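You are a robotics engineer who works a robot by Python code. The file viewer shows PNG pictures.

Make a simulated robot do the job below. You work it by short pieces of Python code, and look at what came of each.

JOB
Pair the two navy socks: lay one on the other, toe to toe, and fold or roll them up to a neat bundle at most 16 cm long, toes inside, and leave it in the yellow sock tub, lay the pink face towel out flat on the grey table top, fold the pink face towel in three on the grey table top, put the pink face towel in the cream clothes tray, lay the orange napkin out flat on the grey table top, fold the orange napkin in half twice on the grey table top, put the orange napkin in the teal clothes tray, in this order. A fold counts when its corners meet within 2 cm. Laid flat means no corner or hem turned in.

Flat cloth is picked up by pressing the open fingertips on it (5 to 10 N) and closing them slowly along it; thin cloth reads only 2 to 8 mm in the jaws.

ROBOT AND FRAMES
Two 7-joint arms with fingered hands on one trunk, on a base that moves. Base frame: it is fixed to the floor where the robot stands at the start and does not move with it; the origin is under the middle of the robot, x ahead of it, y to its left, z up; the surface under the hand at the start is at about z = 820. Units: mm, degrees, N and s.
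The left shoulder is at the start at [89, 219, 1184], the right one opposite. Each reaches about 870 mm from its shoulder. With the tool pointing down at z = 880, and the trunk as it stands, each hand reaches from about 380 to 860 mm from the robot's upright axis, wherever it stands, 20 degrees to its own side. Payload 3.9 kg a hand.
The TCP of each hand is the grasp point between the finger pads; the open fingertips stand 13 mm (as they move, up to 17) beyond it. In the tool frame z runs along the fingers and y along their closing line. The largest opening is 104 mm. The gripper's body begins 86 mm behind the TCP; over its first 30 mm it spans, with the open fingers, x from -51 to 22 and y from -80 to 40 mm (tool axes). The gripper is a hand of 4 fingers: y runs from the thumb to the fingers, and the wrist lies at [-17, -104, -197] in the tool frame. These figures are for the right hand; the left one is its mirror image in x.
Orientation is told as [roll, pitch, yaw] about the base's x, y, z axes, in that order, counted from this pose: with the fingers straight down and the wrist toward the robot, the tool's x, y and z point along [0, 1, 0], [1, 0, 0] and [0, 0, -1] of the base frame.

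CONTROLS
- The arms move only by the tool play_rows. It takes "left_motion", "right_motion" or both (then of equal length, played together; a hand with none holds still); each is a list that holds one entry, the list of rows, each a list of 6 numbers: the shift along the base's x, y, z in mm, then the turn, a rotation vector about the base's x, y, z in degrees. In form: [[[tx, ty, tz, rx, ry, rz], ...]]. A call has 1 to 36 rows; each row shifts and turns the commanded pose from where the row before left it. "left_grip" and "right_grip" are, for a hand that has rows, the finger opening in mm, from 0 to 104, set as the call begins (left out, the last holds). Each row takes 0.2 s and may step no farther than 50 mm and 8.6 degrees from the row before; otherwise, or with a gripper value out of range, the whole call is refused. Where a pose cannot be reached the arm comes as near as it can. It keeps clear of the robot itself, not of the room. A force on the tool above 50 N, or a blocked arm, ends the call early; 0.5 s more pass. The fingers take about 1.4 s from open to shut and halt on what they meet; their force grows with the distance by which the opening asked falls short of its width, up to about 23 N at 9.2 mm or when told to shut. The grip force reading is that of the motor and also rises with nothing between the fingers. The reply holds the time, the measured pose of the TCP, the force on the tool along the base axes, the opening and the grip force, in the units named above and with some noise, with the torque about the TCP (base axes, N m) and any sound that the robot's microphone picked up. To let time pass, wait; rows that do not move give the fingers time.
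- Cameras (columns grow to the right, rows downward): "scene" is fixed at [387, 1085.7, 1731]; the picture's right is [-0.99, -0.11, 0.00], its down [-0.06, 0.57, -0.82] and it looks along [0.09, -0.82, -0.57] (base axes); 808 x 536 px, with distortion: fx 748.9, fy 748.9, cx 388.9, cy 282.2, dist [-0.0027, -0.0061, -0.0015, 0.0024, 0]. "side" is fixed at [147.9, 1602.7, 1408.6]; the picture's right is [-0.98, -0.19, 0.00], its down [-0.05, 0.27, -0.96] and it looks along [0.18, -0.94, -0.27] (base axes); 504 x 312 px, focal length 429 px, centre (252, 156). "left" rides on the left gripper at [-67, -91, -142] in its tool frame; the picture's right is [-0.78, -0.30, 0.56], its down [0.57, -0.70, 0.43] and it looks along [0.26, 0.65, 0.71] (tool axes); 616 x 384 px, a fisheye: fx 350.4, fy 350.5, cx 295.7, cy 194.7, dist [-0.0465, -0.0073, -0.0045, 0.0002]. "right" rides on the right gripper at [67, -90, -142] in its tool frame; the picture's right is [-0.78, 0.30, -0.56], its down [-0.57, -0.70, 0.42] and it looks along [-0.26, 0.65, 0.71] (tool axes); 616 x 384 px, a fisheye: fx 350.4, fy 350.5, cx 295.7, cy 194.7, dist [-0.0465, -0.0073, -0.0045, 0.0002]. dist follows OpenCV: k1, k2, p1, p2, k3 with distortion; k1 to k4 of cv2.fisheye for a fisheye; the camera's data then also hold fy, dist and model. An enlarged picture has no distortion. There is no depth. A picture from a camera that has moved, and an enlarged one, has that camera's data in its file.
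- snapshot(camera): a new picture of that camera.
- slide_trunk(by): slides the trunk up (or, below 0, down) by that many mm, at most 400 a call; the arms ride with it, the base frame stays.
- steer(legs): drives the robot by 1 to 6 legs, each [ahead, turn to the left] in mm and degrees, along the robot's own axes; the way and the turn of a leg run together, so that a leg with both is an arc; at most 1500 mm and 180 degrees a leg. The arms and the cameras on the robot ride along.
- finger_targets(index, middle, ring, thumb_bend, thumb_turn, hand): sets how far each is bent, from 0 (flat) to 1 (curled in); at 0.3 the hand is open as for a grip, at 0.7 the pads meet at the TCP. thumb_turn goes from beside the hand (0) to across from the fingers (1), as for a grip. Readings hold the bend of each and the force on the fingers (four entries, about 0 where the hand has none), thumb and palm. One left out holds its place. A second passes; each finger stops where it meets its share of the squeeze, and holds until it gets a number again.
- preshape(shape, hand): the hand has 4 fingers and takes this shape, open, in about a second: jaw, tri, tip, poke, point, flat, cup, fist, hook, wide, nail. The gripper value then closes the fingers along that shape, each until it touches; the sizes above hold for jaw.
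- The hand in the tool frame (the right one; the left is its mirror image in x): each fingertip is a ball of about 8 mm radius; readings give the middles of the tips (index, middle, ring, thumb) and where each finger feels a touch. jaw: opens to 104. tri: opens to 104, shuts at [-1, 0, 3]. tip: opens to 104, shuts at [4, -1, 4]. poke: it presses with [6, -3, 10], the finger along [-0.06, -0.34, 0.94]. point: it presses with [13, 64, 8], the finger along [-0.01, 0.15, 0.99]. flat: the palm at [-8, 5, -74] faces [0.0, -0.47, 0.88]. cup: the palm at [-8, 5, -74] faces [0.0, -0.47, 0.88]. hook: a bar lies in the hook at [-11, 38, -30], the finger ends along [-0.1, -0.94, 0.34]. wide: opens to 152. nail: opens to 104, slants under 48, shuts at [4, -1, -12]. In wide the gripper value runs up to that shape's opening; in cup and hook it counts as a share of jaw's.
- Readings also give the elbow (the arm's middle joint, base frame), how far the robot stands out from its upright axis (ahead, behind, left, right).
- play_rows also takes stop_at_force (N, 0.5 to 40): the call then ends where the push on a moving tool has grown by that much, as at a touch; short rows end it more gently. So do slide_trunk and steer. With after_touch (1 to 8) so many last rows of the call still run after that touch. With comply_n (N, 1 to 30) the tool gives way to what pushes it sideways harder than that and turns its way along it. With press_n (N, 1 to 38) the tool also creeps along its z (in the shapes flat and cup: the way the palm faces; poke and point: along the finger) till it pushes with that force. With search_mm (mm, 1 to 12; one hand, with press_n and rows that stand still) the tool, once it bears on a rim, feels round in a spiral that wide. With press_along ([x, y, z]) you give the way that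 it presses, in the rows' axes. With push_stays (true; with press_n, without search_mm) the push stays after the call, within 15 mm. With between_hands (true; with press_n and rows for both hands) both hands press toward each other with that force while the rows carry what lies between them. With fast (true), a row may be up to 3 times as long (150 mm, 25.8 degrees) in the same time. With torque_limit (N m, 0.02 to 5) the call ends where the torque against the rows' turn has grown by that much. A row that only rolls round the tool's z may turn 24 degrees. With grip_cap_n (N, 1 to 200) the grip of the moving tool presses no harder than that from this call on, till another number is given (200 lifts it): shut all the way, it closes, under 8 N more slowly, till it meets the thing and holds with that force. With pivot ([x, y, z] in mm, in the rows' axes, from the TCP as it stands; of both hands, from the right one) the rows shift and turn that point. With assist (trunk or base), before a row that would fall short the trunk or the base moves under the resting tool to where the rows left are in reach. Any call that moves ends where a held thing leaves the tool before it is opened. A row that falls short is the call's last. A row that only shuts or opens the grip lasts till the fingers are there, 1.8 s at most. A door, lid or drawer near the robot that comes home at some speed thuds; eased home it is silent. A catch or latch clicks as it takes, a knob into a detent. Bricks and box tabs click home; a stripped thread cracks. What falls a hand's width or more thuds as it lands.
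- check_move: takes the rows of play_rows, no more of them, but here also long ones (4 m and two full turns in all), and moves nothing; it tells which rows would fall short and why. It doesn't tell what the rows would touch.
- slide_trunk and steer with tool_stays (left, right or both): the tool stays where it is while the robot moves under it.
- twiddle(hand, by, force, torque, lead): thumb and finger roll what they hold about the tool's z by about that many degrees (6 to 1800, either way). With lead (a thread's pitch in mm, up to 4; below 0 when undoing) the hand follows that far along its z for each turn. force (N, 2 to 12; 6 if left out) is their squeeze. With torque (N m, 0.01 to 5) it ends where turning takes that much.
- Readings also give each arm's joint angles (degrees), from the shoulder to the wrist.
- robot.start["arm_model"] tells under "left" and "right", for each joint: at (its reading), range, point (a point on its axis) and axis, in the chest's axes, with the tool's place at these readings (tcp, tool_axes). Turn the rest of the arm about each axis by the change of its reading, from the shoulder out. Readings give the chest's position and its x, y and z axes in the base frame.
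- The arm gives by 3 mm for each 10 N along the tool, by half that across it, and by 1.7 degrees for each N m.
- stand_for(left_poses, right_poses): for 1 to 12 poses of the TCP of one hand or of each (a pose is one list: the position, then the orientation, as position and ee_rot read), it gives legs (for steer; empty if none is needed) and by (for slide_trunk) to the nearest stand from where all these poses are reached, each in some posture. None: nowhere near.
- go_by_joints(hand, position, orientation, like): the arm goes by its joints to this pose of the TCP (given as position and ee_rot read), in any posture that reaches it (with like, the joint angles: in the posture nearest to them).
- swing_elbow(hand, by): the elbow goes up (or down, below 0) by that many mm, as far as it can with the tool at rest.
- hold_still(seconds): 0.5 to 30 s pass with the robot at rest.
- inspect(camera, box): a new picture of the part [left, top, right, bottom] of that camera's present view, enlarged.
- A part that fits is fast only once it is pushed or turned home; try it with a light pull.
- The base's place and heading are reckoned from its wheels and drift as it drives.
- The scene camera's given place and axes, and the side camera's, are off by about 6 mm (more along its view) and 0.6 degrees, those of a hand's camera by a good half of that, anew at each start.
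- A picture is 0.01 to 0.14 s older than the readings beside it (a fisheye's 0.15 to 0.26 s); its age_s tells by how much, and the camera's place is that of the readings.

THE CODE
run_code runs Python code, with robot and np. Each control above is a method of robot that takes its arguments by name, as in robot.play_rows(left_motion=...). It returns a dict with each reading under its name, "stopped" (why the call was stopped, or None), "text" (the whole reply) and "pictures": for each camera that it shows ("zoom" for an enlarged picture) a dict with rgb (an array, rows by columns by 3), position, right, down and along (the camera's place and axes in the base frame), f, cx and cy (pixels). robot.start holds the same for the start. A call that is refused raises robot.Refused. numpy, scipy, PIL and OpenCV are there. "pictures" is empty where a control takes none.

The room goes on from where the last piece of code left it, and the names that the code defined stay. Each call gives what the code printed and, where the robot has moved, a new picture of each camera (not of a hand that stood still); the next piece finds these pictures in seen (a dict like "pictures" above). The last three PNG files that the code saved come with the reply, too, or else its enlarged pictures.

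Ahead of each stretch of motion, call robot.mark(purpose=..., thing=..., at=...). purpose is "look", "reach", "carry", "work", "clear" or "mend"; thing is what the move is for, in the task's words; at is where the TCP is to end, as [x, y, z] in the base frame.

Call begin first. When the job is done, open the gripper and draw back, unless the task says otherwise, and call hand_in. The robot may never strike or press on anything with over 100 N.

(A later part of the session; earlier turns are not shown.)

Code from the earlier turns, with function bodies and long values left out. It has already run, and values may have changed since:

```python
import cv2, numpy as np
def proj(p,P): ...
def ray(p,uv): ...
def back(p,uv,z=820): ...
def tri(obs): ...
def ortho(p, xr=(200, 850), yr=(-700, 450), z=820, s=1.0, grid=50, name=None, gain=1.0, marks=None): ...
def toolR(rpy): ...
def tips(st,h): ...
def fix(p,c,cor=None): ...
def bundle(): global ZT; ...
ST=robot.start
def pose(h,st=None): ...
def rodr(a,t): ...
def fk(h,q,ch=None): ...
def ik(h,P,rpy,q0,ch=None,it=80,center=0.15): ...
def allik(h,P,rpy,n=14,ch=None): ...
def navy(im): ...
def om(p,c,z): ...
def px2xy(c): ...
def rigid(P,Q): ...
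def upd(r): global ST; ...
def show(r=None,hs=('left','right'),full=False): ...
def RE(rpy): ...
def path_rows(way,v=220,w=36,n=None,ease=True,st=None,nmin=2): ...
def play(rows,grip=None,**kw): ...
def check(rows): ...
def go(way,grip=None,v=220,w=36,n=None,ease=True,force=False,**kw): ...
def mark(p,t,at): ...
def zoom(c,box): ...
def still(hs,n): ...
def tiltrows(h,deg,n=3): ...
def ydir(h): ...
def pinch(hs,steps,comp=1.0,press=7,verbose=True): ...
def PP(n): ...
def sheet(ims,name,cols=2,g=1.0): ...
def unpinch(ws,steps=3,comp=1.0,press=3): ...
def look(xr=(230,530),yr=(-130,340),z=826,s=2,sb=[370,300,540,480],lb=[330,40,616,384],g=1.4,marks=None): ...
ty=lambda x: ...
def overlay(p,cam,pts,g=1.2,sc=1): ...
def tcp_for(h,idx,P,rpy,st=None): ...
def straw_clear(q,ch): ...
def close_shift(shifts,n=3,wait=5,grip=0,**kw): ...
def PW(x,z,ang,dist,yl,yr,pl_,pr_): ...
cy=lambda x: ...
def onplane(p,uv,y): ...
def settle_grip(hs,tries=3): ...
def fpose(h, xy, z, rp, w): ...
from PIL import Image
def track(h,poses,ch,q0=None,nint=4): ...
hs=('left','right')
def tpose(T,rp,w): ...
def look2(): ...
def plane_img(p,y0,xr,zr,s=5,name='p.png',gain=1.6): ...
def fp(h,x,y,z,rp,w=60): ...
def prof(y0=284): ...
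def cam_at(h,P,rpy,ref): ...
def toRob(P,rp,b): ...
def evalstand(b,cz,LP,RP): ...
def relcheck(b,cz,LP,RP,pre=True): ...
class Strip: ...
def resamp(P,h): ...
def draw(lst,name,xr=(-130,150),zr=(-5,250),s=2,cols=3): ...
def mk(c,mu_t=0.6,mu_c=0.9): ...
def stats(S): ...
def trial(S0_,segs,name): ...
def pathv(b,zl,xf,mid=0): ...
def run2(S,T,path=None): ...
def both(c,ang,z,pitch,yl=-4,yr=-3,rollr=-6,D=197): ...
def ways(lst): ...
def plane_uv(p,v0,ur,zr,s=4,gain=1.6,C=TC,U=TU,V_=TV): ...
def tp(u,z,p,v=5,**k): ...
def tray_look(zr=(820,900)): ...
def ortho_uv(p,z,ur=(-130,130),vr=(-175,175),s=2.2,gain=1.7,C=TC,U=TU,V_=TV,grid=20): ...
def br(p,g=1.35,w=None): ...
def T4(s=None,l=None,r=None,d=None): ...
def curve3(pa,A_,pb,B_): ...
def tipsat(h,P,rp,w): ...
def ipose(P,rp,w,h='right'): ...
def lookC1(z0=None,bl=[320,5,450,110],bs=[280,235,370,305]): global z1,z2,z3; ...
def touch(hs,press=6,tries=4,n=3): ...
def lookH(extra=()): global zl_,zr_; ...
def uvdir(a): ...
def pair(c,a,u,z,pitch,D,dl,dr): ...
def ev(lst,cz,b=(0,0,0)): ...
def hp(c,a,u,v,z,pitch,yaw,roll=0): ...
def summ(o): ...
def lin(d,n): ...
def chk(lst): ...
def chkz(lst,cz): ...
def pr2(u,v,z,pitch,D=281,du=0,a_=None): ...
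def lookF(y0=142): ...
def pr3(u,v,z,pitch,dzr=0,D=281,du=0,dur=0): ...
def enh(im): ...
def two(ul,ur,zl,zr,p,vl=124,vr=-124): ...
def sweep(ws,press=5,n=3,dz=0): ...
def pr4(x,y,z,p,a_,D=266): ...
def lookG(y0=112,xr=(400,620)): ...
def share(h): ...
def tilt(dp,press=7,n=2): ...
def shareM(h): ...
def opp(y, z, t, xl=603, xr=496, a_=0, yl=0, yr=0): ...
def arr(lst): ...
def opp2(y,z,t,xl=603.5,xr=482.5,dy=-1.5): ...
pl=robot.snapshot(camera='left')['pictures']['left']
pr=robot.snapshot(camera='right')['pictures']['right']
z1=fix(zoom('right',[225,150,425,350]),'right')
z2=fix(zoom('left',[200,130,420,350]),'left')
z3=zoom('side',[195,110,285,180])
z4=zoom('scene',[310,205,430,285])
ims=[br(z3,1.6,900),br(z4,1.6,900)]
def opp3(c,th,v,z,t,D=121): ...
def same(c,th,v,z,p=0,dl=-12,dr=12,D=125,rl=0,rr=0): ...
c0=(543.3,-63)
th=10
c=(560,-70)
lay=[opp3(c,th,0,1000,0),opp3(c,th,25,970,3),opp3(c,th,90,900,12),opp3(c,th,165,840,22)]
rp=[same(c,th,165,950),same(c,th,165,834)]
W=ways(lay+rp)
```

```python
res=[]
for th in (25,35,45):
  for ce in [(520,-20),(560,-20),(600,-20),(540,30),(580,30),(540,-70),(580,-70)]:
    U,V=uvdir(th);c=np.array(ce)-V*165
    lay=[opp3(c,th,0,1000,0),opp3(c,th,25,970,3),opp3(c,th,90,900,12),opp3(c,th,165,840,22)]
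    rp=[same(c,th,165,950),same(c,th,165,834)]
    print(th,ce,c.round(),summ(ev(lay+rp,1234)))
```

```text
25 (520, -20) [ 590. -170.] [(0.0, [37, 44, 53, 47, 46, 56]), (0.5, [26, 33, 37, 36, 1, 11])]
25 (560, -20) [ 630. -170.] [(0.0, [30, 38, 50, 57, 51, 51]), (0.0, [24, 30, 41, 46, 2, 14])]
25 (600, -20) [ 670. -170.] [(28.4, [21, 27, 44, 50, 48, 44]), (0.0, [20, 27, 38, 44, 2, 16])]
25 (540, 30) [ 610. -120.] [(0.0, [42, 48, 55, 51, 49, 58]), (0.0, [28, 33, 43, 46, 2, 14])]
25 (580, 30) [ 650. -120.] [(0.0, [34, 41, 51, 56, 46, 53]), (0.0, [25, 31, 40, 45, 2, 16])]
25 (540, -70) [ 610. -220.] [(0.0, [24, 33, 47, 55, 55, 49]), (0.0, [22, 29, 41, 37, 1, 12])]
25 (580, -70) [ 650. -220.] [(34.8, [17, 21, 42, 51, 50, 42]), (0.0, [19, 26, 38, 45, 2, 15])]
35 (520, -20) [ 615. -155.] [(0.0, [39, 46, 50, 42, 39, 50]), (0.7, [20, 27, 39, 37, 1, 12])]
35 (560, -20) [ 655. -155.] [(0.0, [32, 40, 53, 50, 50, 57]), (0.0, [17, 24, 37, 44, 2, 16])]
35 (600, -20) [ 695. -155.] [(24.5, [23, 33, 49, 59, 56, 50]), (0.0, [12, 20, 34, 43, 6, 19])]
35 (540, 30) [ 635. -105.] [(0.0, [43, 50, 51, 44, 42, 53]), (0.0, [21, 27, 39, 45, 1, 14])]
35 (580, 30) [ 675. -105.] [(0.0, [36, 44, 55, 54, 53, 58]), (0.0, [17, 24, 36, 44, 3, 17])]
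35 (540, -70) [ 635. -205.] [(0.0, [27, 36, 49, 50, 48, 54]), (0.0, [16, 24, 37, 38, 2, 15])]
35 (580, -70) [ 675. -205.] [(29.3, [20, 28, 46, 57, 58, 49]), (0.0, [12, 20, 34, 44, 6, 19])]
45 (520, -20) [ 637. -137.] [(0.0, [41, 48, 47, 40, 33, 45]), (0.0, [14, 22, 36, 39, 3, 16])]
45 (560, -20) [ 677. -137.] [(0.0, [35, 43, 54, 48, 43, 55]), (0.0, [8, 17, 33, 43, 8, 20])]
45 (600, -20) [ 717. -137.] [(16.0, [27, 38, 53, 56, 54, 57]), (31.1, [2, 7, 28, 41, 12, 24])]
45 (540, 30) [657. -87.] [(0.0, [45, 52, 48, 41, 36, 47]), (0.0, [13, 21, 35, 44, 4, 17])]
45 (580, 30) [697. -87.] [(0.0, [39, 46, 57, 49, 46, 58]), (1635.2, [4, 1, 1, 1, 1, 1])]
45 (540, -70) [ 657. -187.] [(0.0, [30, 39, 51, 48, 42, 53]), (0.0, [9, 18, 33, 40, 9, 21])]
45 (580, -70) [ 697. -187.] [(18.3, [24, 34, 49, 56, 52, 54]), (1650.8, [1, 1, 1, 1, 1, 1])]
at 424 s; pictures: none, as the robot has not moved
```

```python
def fromRob(P,b):
    c,s=np.cos(np.radians(b[2])),np.sin(np.radians(b[2]));P=np.atleast_2d(P)
    return np.c_[b[0]+c*P[:,0]-s*P[:,1],b[1]+s*P[:,0]+c*P[:,1],P[:,2]]
t6=np.tan(np.radians(6))
def wallc(P):
    return ((P[:,1]-(-832+(P[:,0]-450)*t6))*0.9945).min(), (((865-(P[:,1]+260)*t6)-P[:,0])*0.9945).min()
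def evT(lst,b,cz,start=None):
    out=[];ch=np.array([0,0,cz],float)
    W=ways(lst)
    for h in hs:
        o=track(h,[toRob(P,rp,b) for P,rp in W[h]],ch,nint=3)
        wc=[wallc(fromRob(np.array(fk(h,x[2],ch)[2]),b)) for x in o]
        out.append((float(max(x[0] for x in o)),[int(x[1]) for x in o],int(min(w[0] for w in wc)),int(min(w[1] for w in wc))))
    return out
cT=np.array([710,-642.])
layT=[opp3(cT,6,-90,1020,28),opp3(cT,6,-75,970,26),opp3(cT,6,0,900,18),opp3(cT,6,70,843,10)]
for b in [(150,-250,-20),(200,-250,-20),(250,-250,-20),(200,-300,-20),(250,-300,-20),(200,-250,-30),(200,-200,-30),(250,-200,-30),(250,-300,-10),(250,-350,-10)]:
    for cz in (1200,1260):
        print(b,cz,evT(layT,b,cz))
```

```text
(150, -250, -20) 1200 [(42.7, [17, 17, 28, 38], 216, 117), (0.0, [23, 30, 35, 39], 71, 235)]
(150, -250, -20) 1260 [(305.3, [12, 12, 13, 1], 221, 123), (0.0, [27, 33, 38, 41], 71, 235)]
(200, -250, -20) 1200 [(0.0, [23, 25, 37, 45], 203, 113), (0.0, [24, 32, 39, 43], 74, 234)]
(200, -250, -20) 1260 [(0.0, [18, 17, 32, 39], 201, 114), (0.0, [29, 36, 42, 45], 71, 236)]
(250, -250, -20) 1200 [(0.0, [27, 31, 41, 48], 205, 114), (0.0, [25, 33, 35, 35], 72, 234)]
(250, -250, -20) 1260 [(0.0, [25, 28, 37, 43], 204, 110), (0.0, [30, 37, 39, 41], 75, 234)]
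(200, -300, -20) 1200 [(0.0, [33, 36, 45, 52], 202, 116), (0.0, [26, 34, 41, 43], 44, 236)]
(200, -300, -20) 1260 [(0.0, [30, 32, 41, 47], 202, 115), (0.0, [30, 37, 44, 48], 44, 236)]
(250, -300, -20) 1200 [(0.0, [35, 38, 48, 49], 203, 111), (0.0, [26, 33, 30, 31], 28, 234)]
(250, -300, -20) 1260 [(0.0, [32, 36, 44, 50], 207, 112), (0.0, [31, 35, 34, 37], 26, 237)]
(200, -250, -30) 1200 [(0.0, [38, 40, 49, 56], 203, 113), (0.0, [24, 30, 36, 39], 71, 235)]
(200, -250, -30) 1260 [(0.0, [35, 37, 46, 52], 204, 116), (0.0, [28, 34, 38, 41], 77, 234)]
(200, -200, -30) 1200 [(0.0, [29, 31, 43, 50], 202, 113), (0.0, [22, 28, 33, 36], 76, 235)]
(200, -200, -30) 1260 [(0.0, [25, 25, 38, 45], 205, 112), (0.0, [26, 31, 36, 38], 76, 235)]
(250, -200, -30) 1200 [(0.0, [32, 35, 45, 52], 204, 111), (0.0, [23, 30, 36, 39], 69, 234)]
(250, -200, -30) 1260 [(0.0, [29, 32, 41, 47], 206, 111), (0.0, [28, 34, 39, 42], 69, 236)]
(250, -300, -10) 1200 [(0.0, [23, 27, 37, 43], 202, 116), (0.0, [27, 25, 22, 23], 24, 238)]
(250, -300, -10) 1260 [(0.0, [20, 23, 33, 39], 209, 111), (0.0, [27, 27, 26, 29], 24, 236)]
(250, -350, -10) 1200 [(0.0, [31, 35, 44, 50], 204, 117), (0.0, [21, 20, 18, 20], -23, 236)]
(250, -350, -10) 1260 [(0.0, [28, 32, 40, 46], 206, 110), (0.0, [21, 22, 23, 27], -24, 234)]
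at 424 s; pictures: none, as the robot has not moved
```

```python
lay=[opp2(-38,978,3),opp2(5,948,7),opp2(65,895,14),opp2(108,853,19),opp2(122,840,20)]
for o in track('left',ways(lay)['left'],np.array([0,0,1234.]),nint=3): print(o)
print(chk(lay))
```

```text
(np.float64(0.0), np.float64(44.3), array([ 60.,  29., -47.,  81.,  87., -71., -39.]), array([ 346.,  295., 1134.]), 229)
(np.float64(0.0), np.float64(47.1), array([ 54.,  34., -45.,  83.,  92., -68., -47.]), array([ 327.,  327., 1118.]), 206)
(np.float64(0.0), np.float64(46.1), array([ 44.,  36., -37.,  78.,  97., -69., -63.]), array([ 295.,  347., 1084.]), 164)
(np.float64(0.0), np.float64(41.6), array([ 39.,  33., -29.,  69.,  99., -73., -76.]), array([ 280.,  342., 1062.]), 131)
(np.float64(0.0), np.float64(39.3), array([ 38.,  31., -26.,  65.,  98., -76., -79.]), array([ 278.,  337., 1057.]), 122)
(6, True, '')
at 424 s; pictures: scene, side
```

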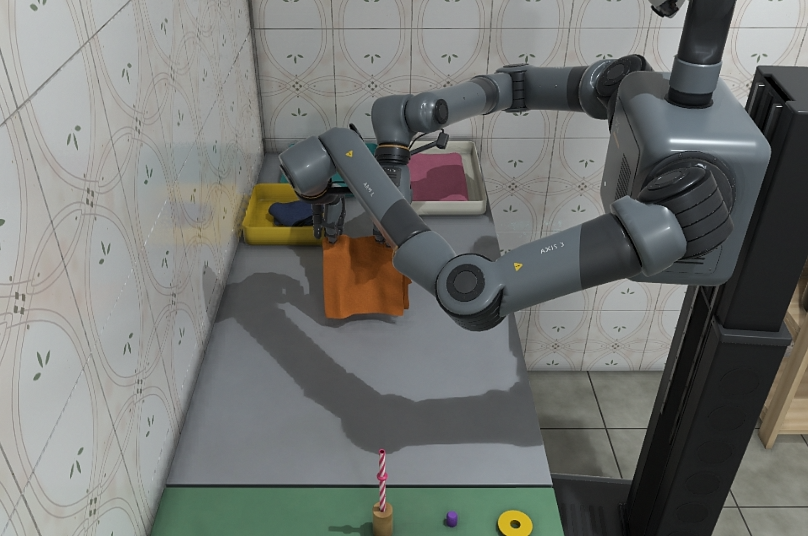

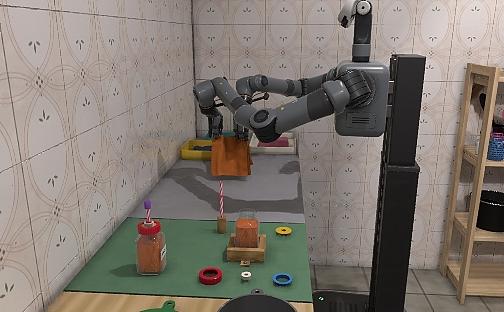

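```python
mark('work','fold the orange napkin in half a second time',(543,122,840))
r=go(ways(lay),v=110,w=30); show(full=True)
lookH([('scene',[300,290,460,410]),('side',[190,140,290,205])])
```

```text
t 427.3 stopped: None
  left [602.4, 123.4, 840.2] [0.2, -19.9, -90.2] F [-0.4, -0.4, 0.0] w 4.5 gf 22.8 ff [0.0, 0.1, 0.0, 0.0, 0.0, 0.0]
     q [37.1, 29.4, -23.0, 64.7, 95.2, -77.6, -79.9] elbow [275.5, 327.3, 1056.5] tips [[-7.7, 9.5, 2.8], [10.8, 8.7, 3.5], [29.9, 5.4, 0.4], [-0.5, -4.7, 0.8]]
  right [482.5, 123.9, 837.6] [-0.4, 20.2, 89.8] F [0.8, -0.7, 0.7] w 0.0 gf 23.3 ff [0.0, 0.0, 0.0, 0.0, 0.0, 0.0]
     q [61.8, 14.5, -74.3, 82.6, 65.9, -67.9, -12.4] elbow [343.7, -220.5, 1110.2] tips [[7.3, 3.2, 4.3], [-11.5, 5.2, 4.3], [-29.2, 0.7, 0.0], [-1.8, -8.0, 2.7]]
at 427 s; pictures: scene, right, left, side, a.png, b.png
```

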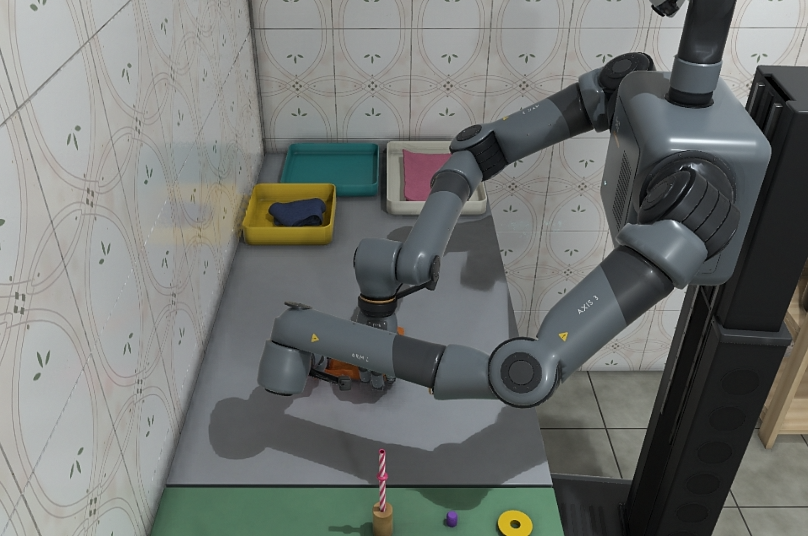

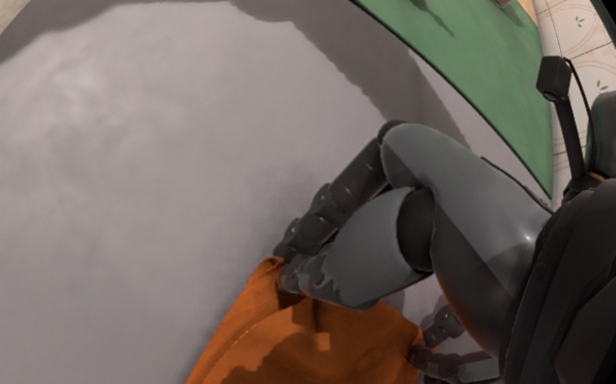

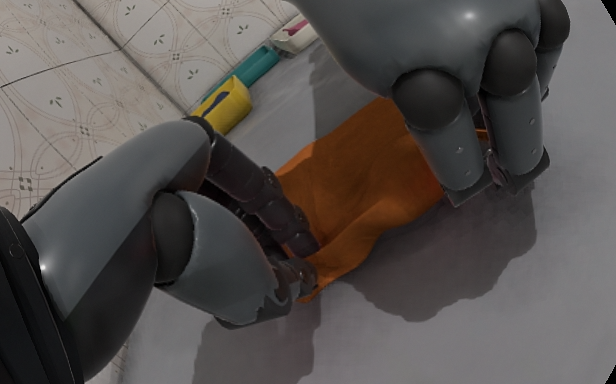

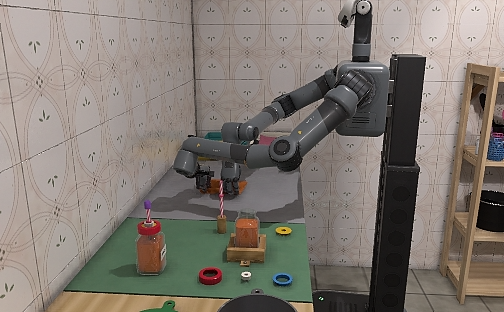

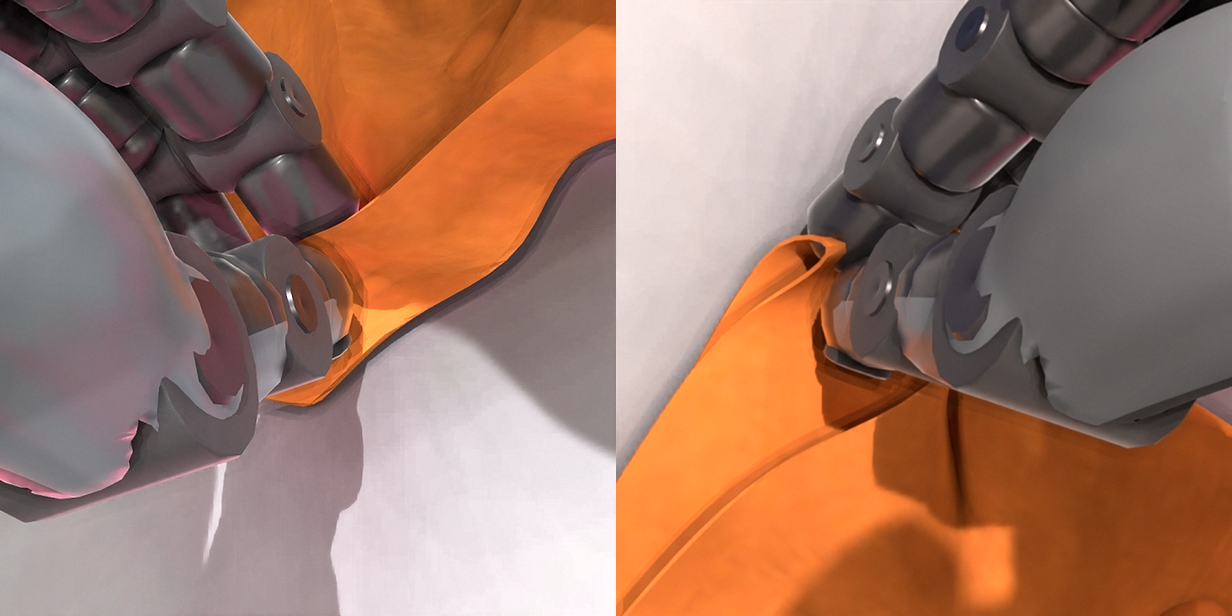

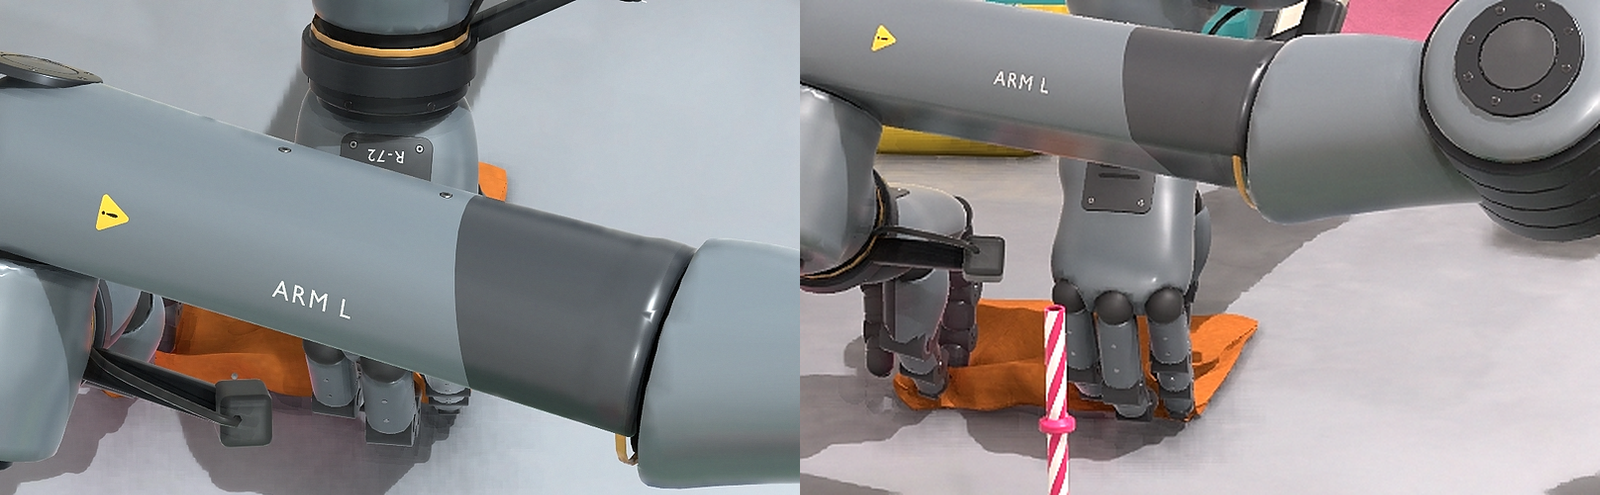

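```python
za=fix(zoom('side',[225,172,255,197]),'side'); zb=fix(zoom('scene',[380,315,420,350]),'scene'); zc=fix(zoom('side',[195,175,240,200]),'side')
ims=[br(za,1.5,600),br(zb,1.5,600)];H=min(i.shape[0] for i in ims)
Image.fromarray(np.vstack([np.hstack([i[:H] for i in ims]),br(zc,1.5,1200)])).save('a.png')
zl=fix(zoom('left',[250,80,500,330]),'left'); zr=fix(zoom('right',[170,200,354,384]),'right')
Image.fromarray(np.hstack([br(zl,1.8),br(zr,1.8)])).save('b.png')
pl=fix(robot.snapshot(camera='left')['pictures']['left'],'left');pr=fix(robot.snapshot(camera='right')['pictures']['right'],'right')
A=ortho(pl,(430,650),(-70,170),823,2.5,20,'c.png',1.6);I1=Image.open('c.png').copy()
B=ortho(pr,(430,650),(-70,170),823,2.5,20,'c.png',1.6);I2=Image.open('c.png').copy()
Image.fromarray(np.hstack([np.array(I1),np.array(I2)])).save('c.png')
```

```text
at 427 s; pictures: a.png, b.png, c.png
```

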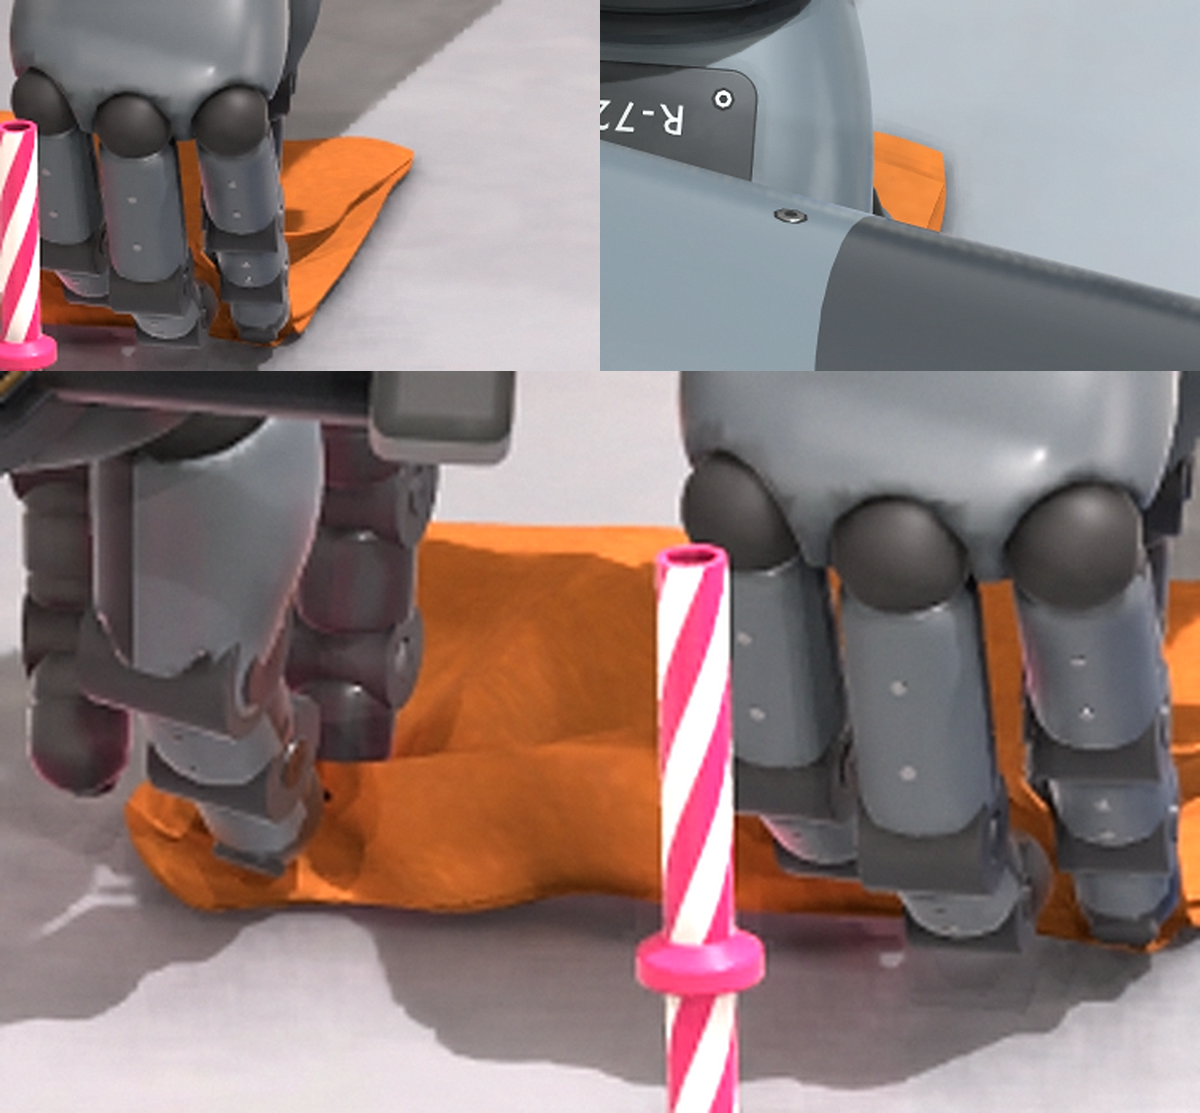

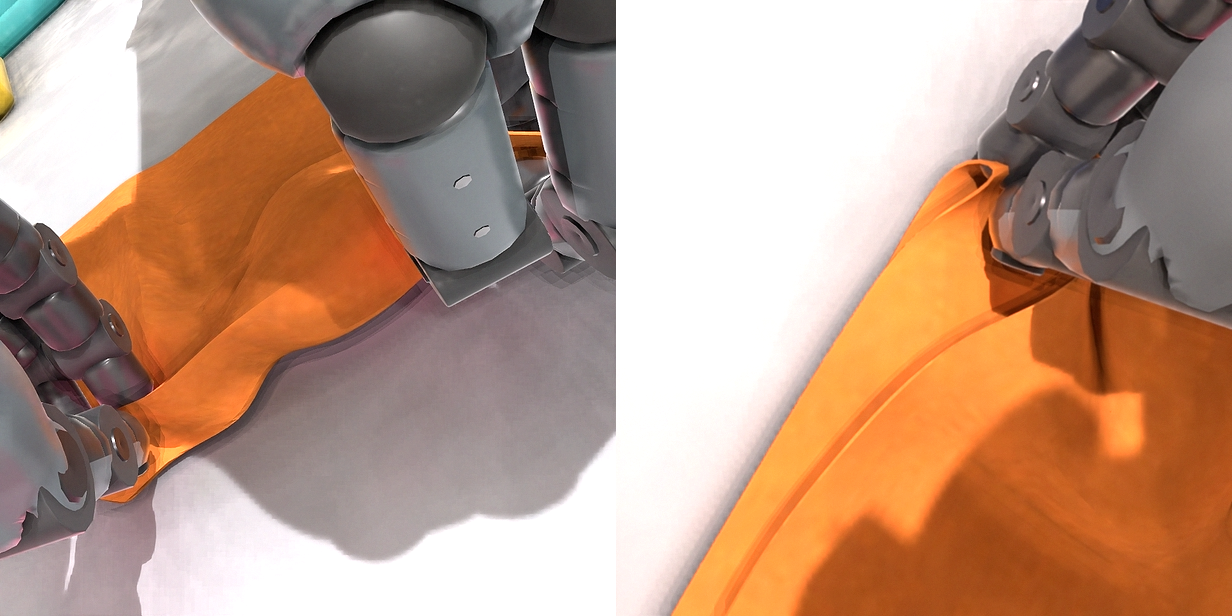

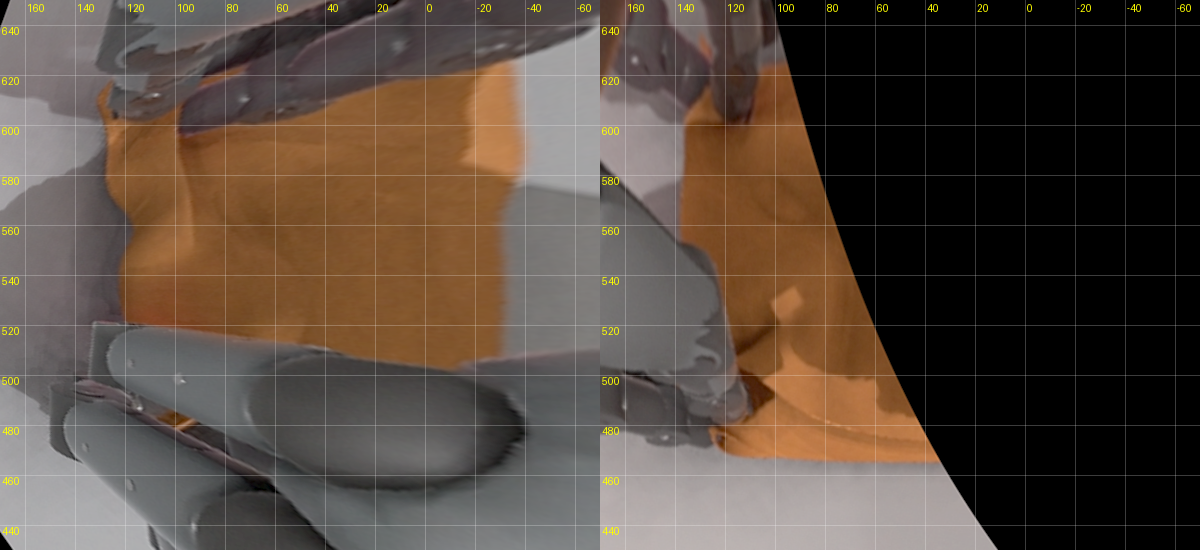

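```python
mark('clear','orange napkin',(543,120,925))
r=play({h:np.vstack([np.zeros((1,6)),lin((0,0,7),3)]) for h in hs},grip={'left':24,'right':24}); show()
if not r['stopped']:
    r=go(ways([opp2(125,868,17),opp2(118,925,0)]),v=130,w=36); show()
    upd(robot.hold_still(seconds=1.0))
pl=fix(robot.snapshot(camera='left')['pictures']['left'],'left');pr=fix(robot.snapshot(camera='right')['pictures']['right'],'right')
ortho(pl,(430,650),(-70,170),824,2.5,20,'c.png',1.6);I1=Image.open('c.png').copy()
ortho(pr,(430,650),(-70,170),824,2.5,20,'c.png',1.6);I2=Image.open('c.png').copy()
Image.fromarray(np.hstack([np.array(I1),np.array(I2)])).save('c.png')
zc=fix(zoom('side',[192,165,258,202]),'side');zs=fix(zoom('scene',[300,310,420,400]),'scene')
Image.fromarray(np.vstack([br(zc,1.5,1000),br(zs,1.5,1000)])).save('a.png')
```

```text
t 429.0 stopped: None
  left [602.9, 122.5, 846.9] [0.2, -19.8, -90.1] F [0.4, -0.4, -0.4] w 23.6 gf 0.1 ff [0.0, 0.0, 0.0, 0.0, 0.0, 0.0]
  right [481.6, 124.8, 845.5] [-0.5, 20.2, 89.8] F [-0.5, 0.2, -0.3] w 23.0 gf 0.2 ff [0.0, 0.0, 0.0, 0.1, 0.0, 0.0]
t 430.6 stopped: None
  left [603.3, 117.9, 923.8] [0.1, -0.2, -89.9] F [0.1, -0.5, -0.4] w 23.6 gf 0.1 ff [0.0, 0.1, 0.1, 0.0, 0.0, 0.0]
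  right [482.9, 119.1, 925.7] [0.2, -0.1, 90.1] F [-0.1, -0.6, 0.7] w 23.1 gf 0.0 ff [0.0, 0.1, 0.1, 0.1, 0.0, 0.1]
at 432 s; pictures: scene, right, left, side, c.png, a.png
```

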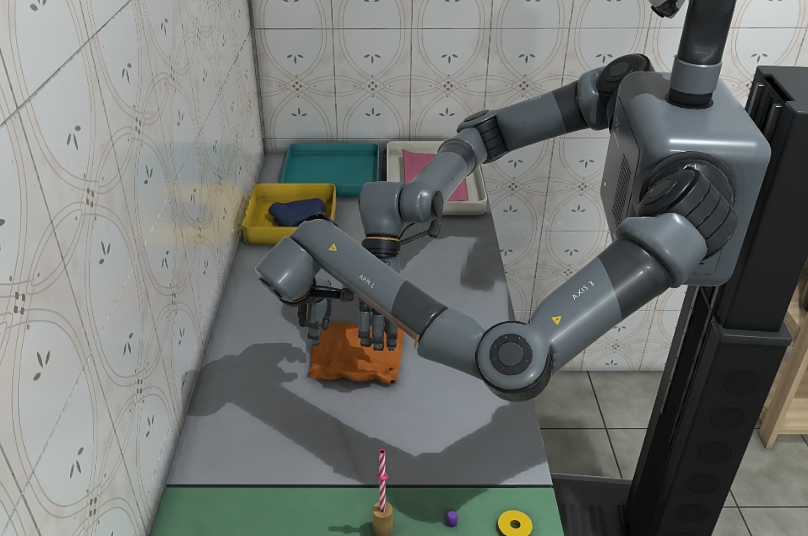

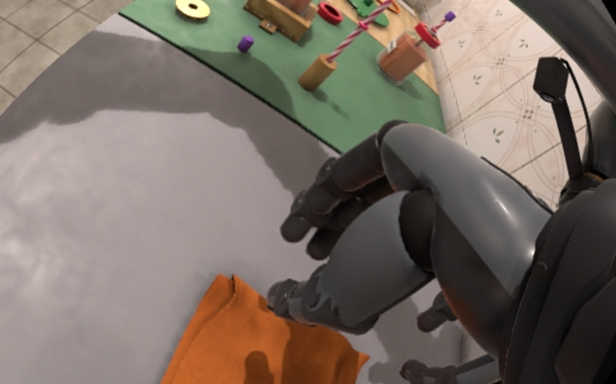

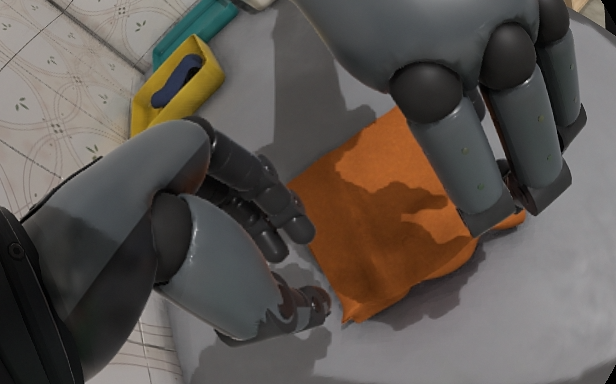

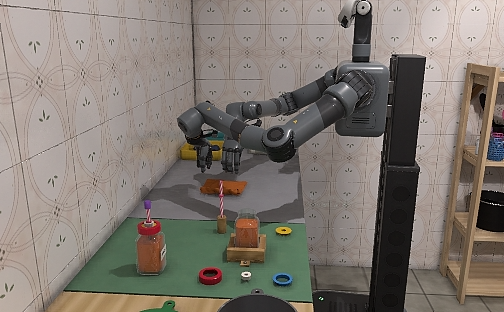

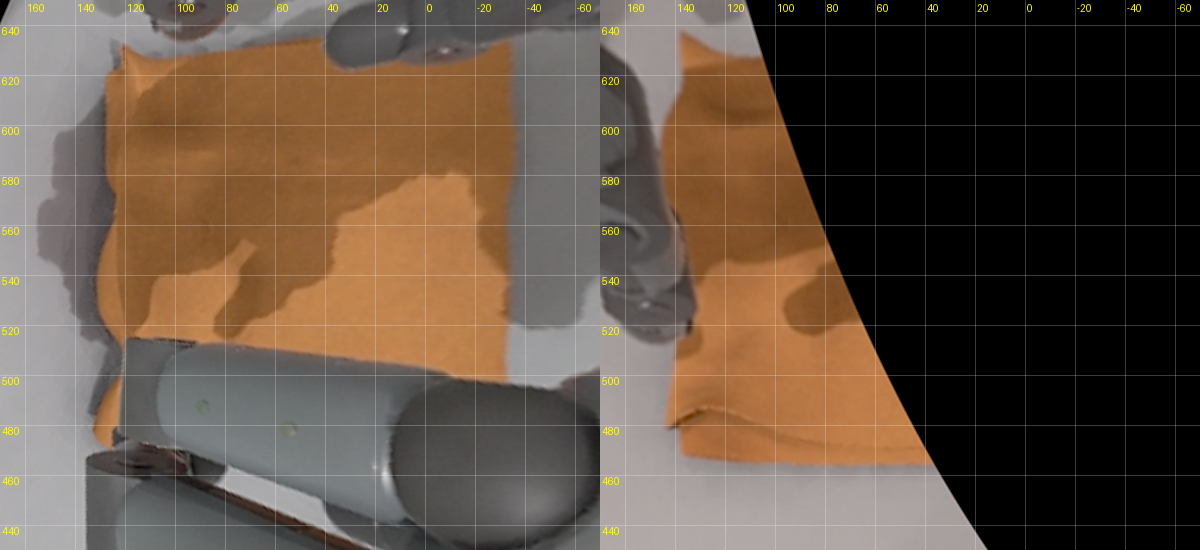

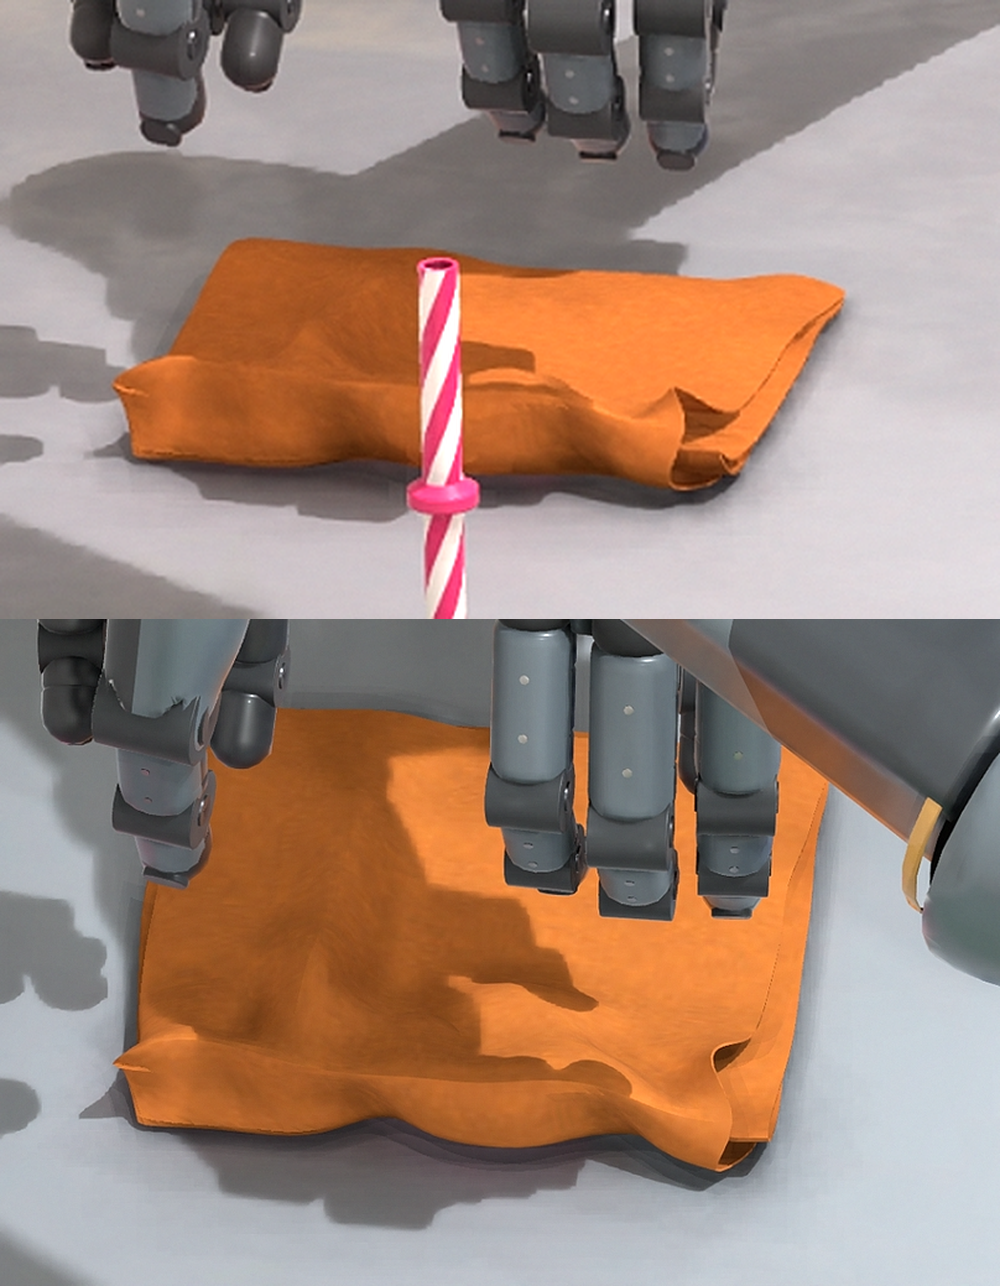

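```python
print(zc['rgb'].shape,zs['rgb'].shape)
kc=zc['rgb'].shape[1]/1000; ks=zs['rgb'].shape[1]/1000; off=int(1000*zc['rgb'].shape[0]/zc['rgb'].shape[1]); print(off)
for nm,a,b in [('near tent top',(677,388),(714,1057)),('near outer bottom',(672,487),(725,1170)),('inner crease end',(737,473),(771,1141)),('far tip',(113,385),(112,1063)),('far bottom',(133,457),(139,1122))]:
    X,e=tri([(zc,(a[0]*kc,a[1]*kc)),(zs,(b[0]*ks,(b[1]-off)*ks))]);print(nm,X.round(1),np.round(e,1))
za=fix(zoom('side',[232,175,252,191]),'side'); zb=fix(zoom('scene',[380,340,410,392]),'scene')
zr=fix(zoom('right',[155,255,285,384]),'right'); zl=fix(zoom('left',[300,200,530,340]),'left')
Image.fromarray(np.hstack([br(za,1.5,770)[:616],br(zr,1.6)[:616]])).save('a.png')
Image.fromarray(br(zl,1.8,1232)).save('b.png')
Image.fromarray(plane_img(fix(zoom('side',[192,165,258,202]),'side'),125,(440,650),(810,860),6,gain=1.6)).save('c.png')
```

```text
(312, 504, 3) (539, 808, 3)
619
near tent top [481.6 113.8 845.8] [0. 0.]
near outer bottom [477.8 133.1 827.2] [0.9 0.9]
inner crease end [466.2 119.8 826.3] [1.1 1.1]
far tip [624.6 126.4 841. ] [0.3 0.3]
far bottom [619.6 126.  822. ] [0.2 0.2]
Traceback (most recent call last):
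  File "code239", line 7, in <module>
    Image.fromarray(np.hstack([br(za,1.5,770)[:616],br(zr,1.6)[:616]])).save('a.png')
                    ~~~~~~~~~^^^^^^^^^^^^^^^^^^^^^^^^^^^^^^^^^^^^^^^^^
ValueError: all the input array dimensions except for the concatenation axis must match exactly, but along dimension 0, the array at index 0 has size 476 and the array at index 1 has size 616
at 432 s; pictures: 1155_zoom.png, 1156_zoom.png, 1157_zoom.png
```

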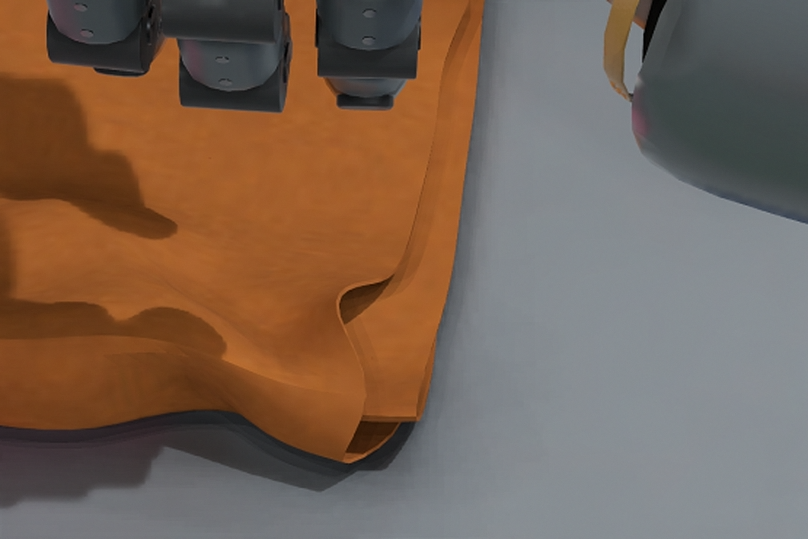

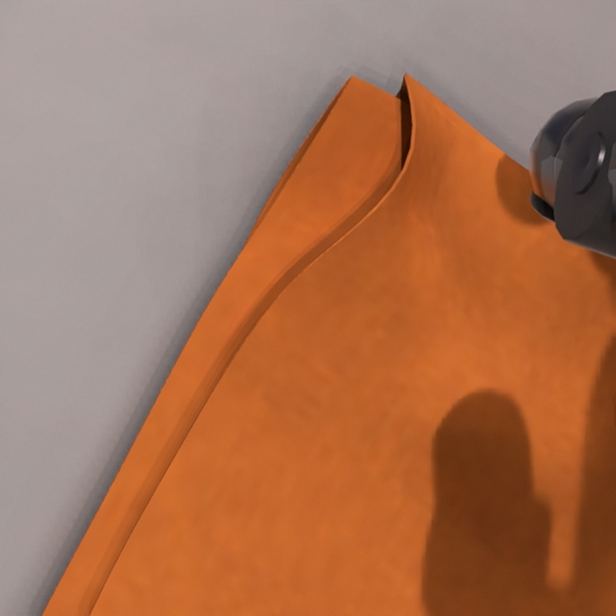

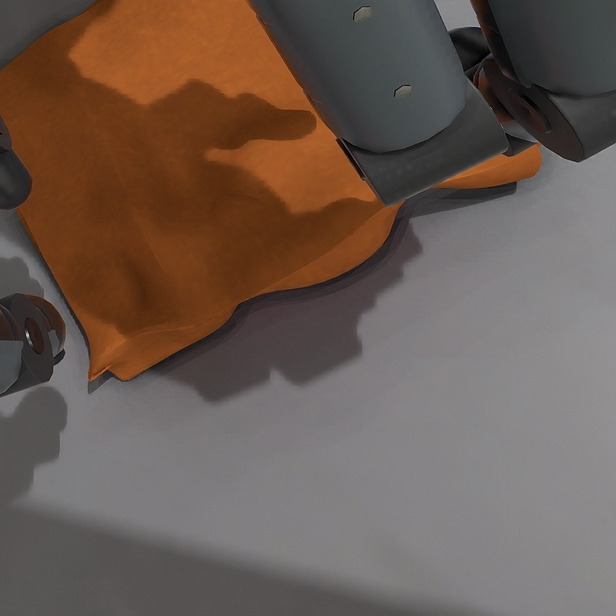

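```python
zc=fix(zoom('side',[194,172,252,202]),'side'); zs=fix(zoom('scene',[300,340,410,400]),'scene')
Image.fromarray(np.vstack([plane_img(zc,120,(450,640),(812,860),6,gain=1.6),plane_img(zs,120,(450,640),(800,875),6,gain=1.7)])).save('a.png')
za=fix(zoom('side',[236,176,250,186]),'side'); Image.fromarray(br(za,1.5,1000)).save('b.png')
pr=fix(zoom('right',[155,255,285,384]),'right')
X,e=tri([(pr,(350,78)),(zb,(418,419))]);print('inner end',X.round(1),np.round(e,1))
X,e=tri([(pr,(406,75)),(zb,(346,462))]);print('outer',X.round(1),np.round(e,1))
X,e=tri([(pr,(406,75)),(zb,(340,295))]);print('outer top?',X.round(1),np.round(e,1))
X,e=tri([(pr,(408,170)),(zb,(392,275))]);print('foot',X.round(1),np.round(e,1))
```

```text
inner end [466.3 130.9 836.2] [0.4 0.4]
outer [477.4 139.2 832.9] [0.6 0.6]
outer top? [475.4 127.2 858.1] [5.2 5.2]
foot [476.  113.8 854.1] [3.2 3.2]
at 432 s; pictures: a.png, b.png
```

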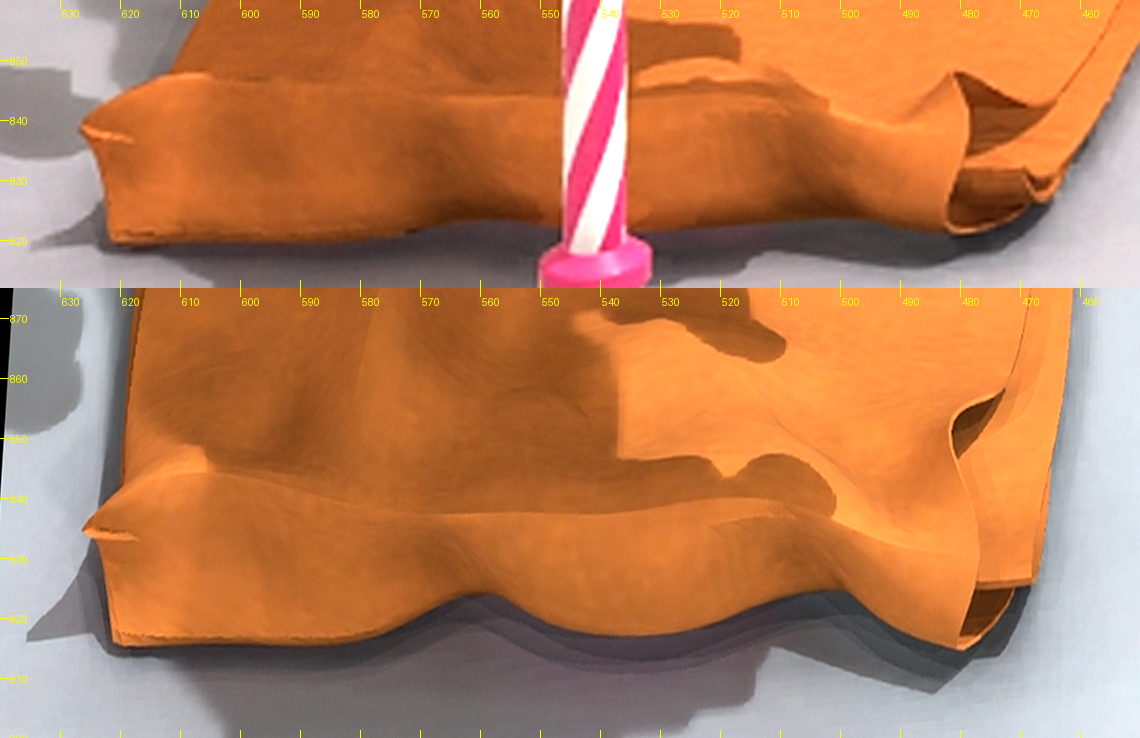

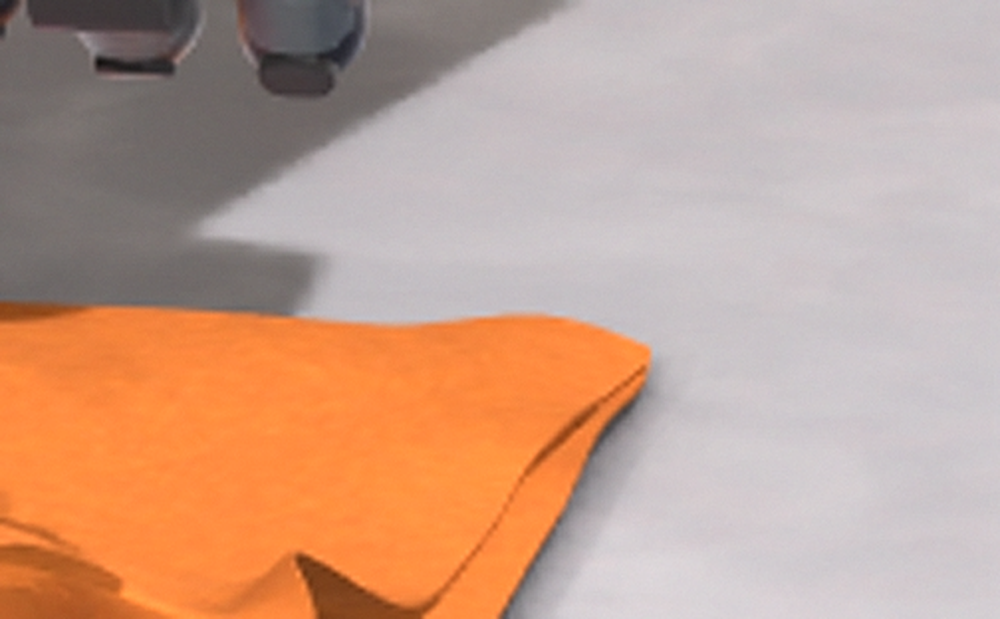

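```python
def at_tips(h,x,y,z,rp,idx=(0,1)):
    T=np.array(ST[h+'_fingertips'])[list(idx)].mean(0)
    return (np.array([x,y,z],float)-toolR(rp)@T,rp)
def fr(y,z,pl=2,pr=12): return at_tips('left',586,y,z,(0,pl,-90)),at_tips('right',517,y,z,(0,pr,90))
sm=[fr(106,880),fr(111,858)]
st2=[fr(118,848),fr(130,838)]
for p in sm+st2: print([x[0].round(1) for x in p])
print(ST['left_fingertips'],ST['right_fingertips'])
print(chk(sm+st2))
for h,p in zip(hs,st2[-1]): print(h,(p[0]+np.array(ST[h+'_fingertips'])@toolR(p[1]).T).round(1))
```

```text
[array([585.3, 125.2, 884.5]), array([515.8,  87.7, 887.6])]
[array([585.3, 130.2, 862.5]), array([515.8,  92.7, 865.6])]
[array([585.3, 137.2, 852.5]), array([515.8,  99.7, 855.6])]
[array([585.3, 149.2, 842.5]), array([515.8, 111.7, 845.6])]
[[-9.3, 19.2, 4.4], [10.7, 19.4, 3.2], [31.5, 20.6, 0.0], [0.0, -20.9, 2.8]] [[8.9, 18.7, 3.5], [-11.2, 20.2, 3.7], [-30.9, 19.8, 1.1], [0.4, -20.4, 3.4]]
(3, True, '')
left [[576.  130.1 837.4]
 [596.  129.9 838.6]
 [616.8 128.6 841.8]
 [585.3 170.1 840.4]]
right [[507.  129.3 838.3]
 [527.1 130.7 837.7]
 [546.8 130.9 840.4]
 [515.4  91.1 846.5]]
at 432 s; pictures: scene, side
```

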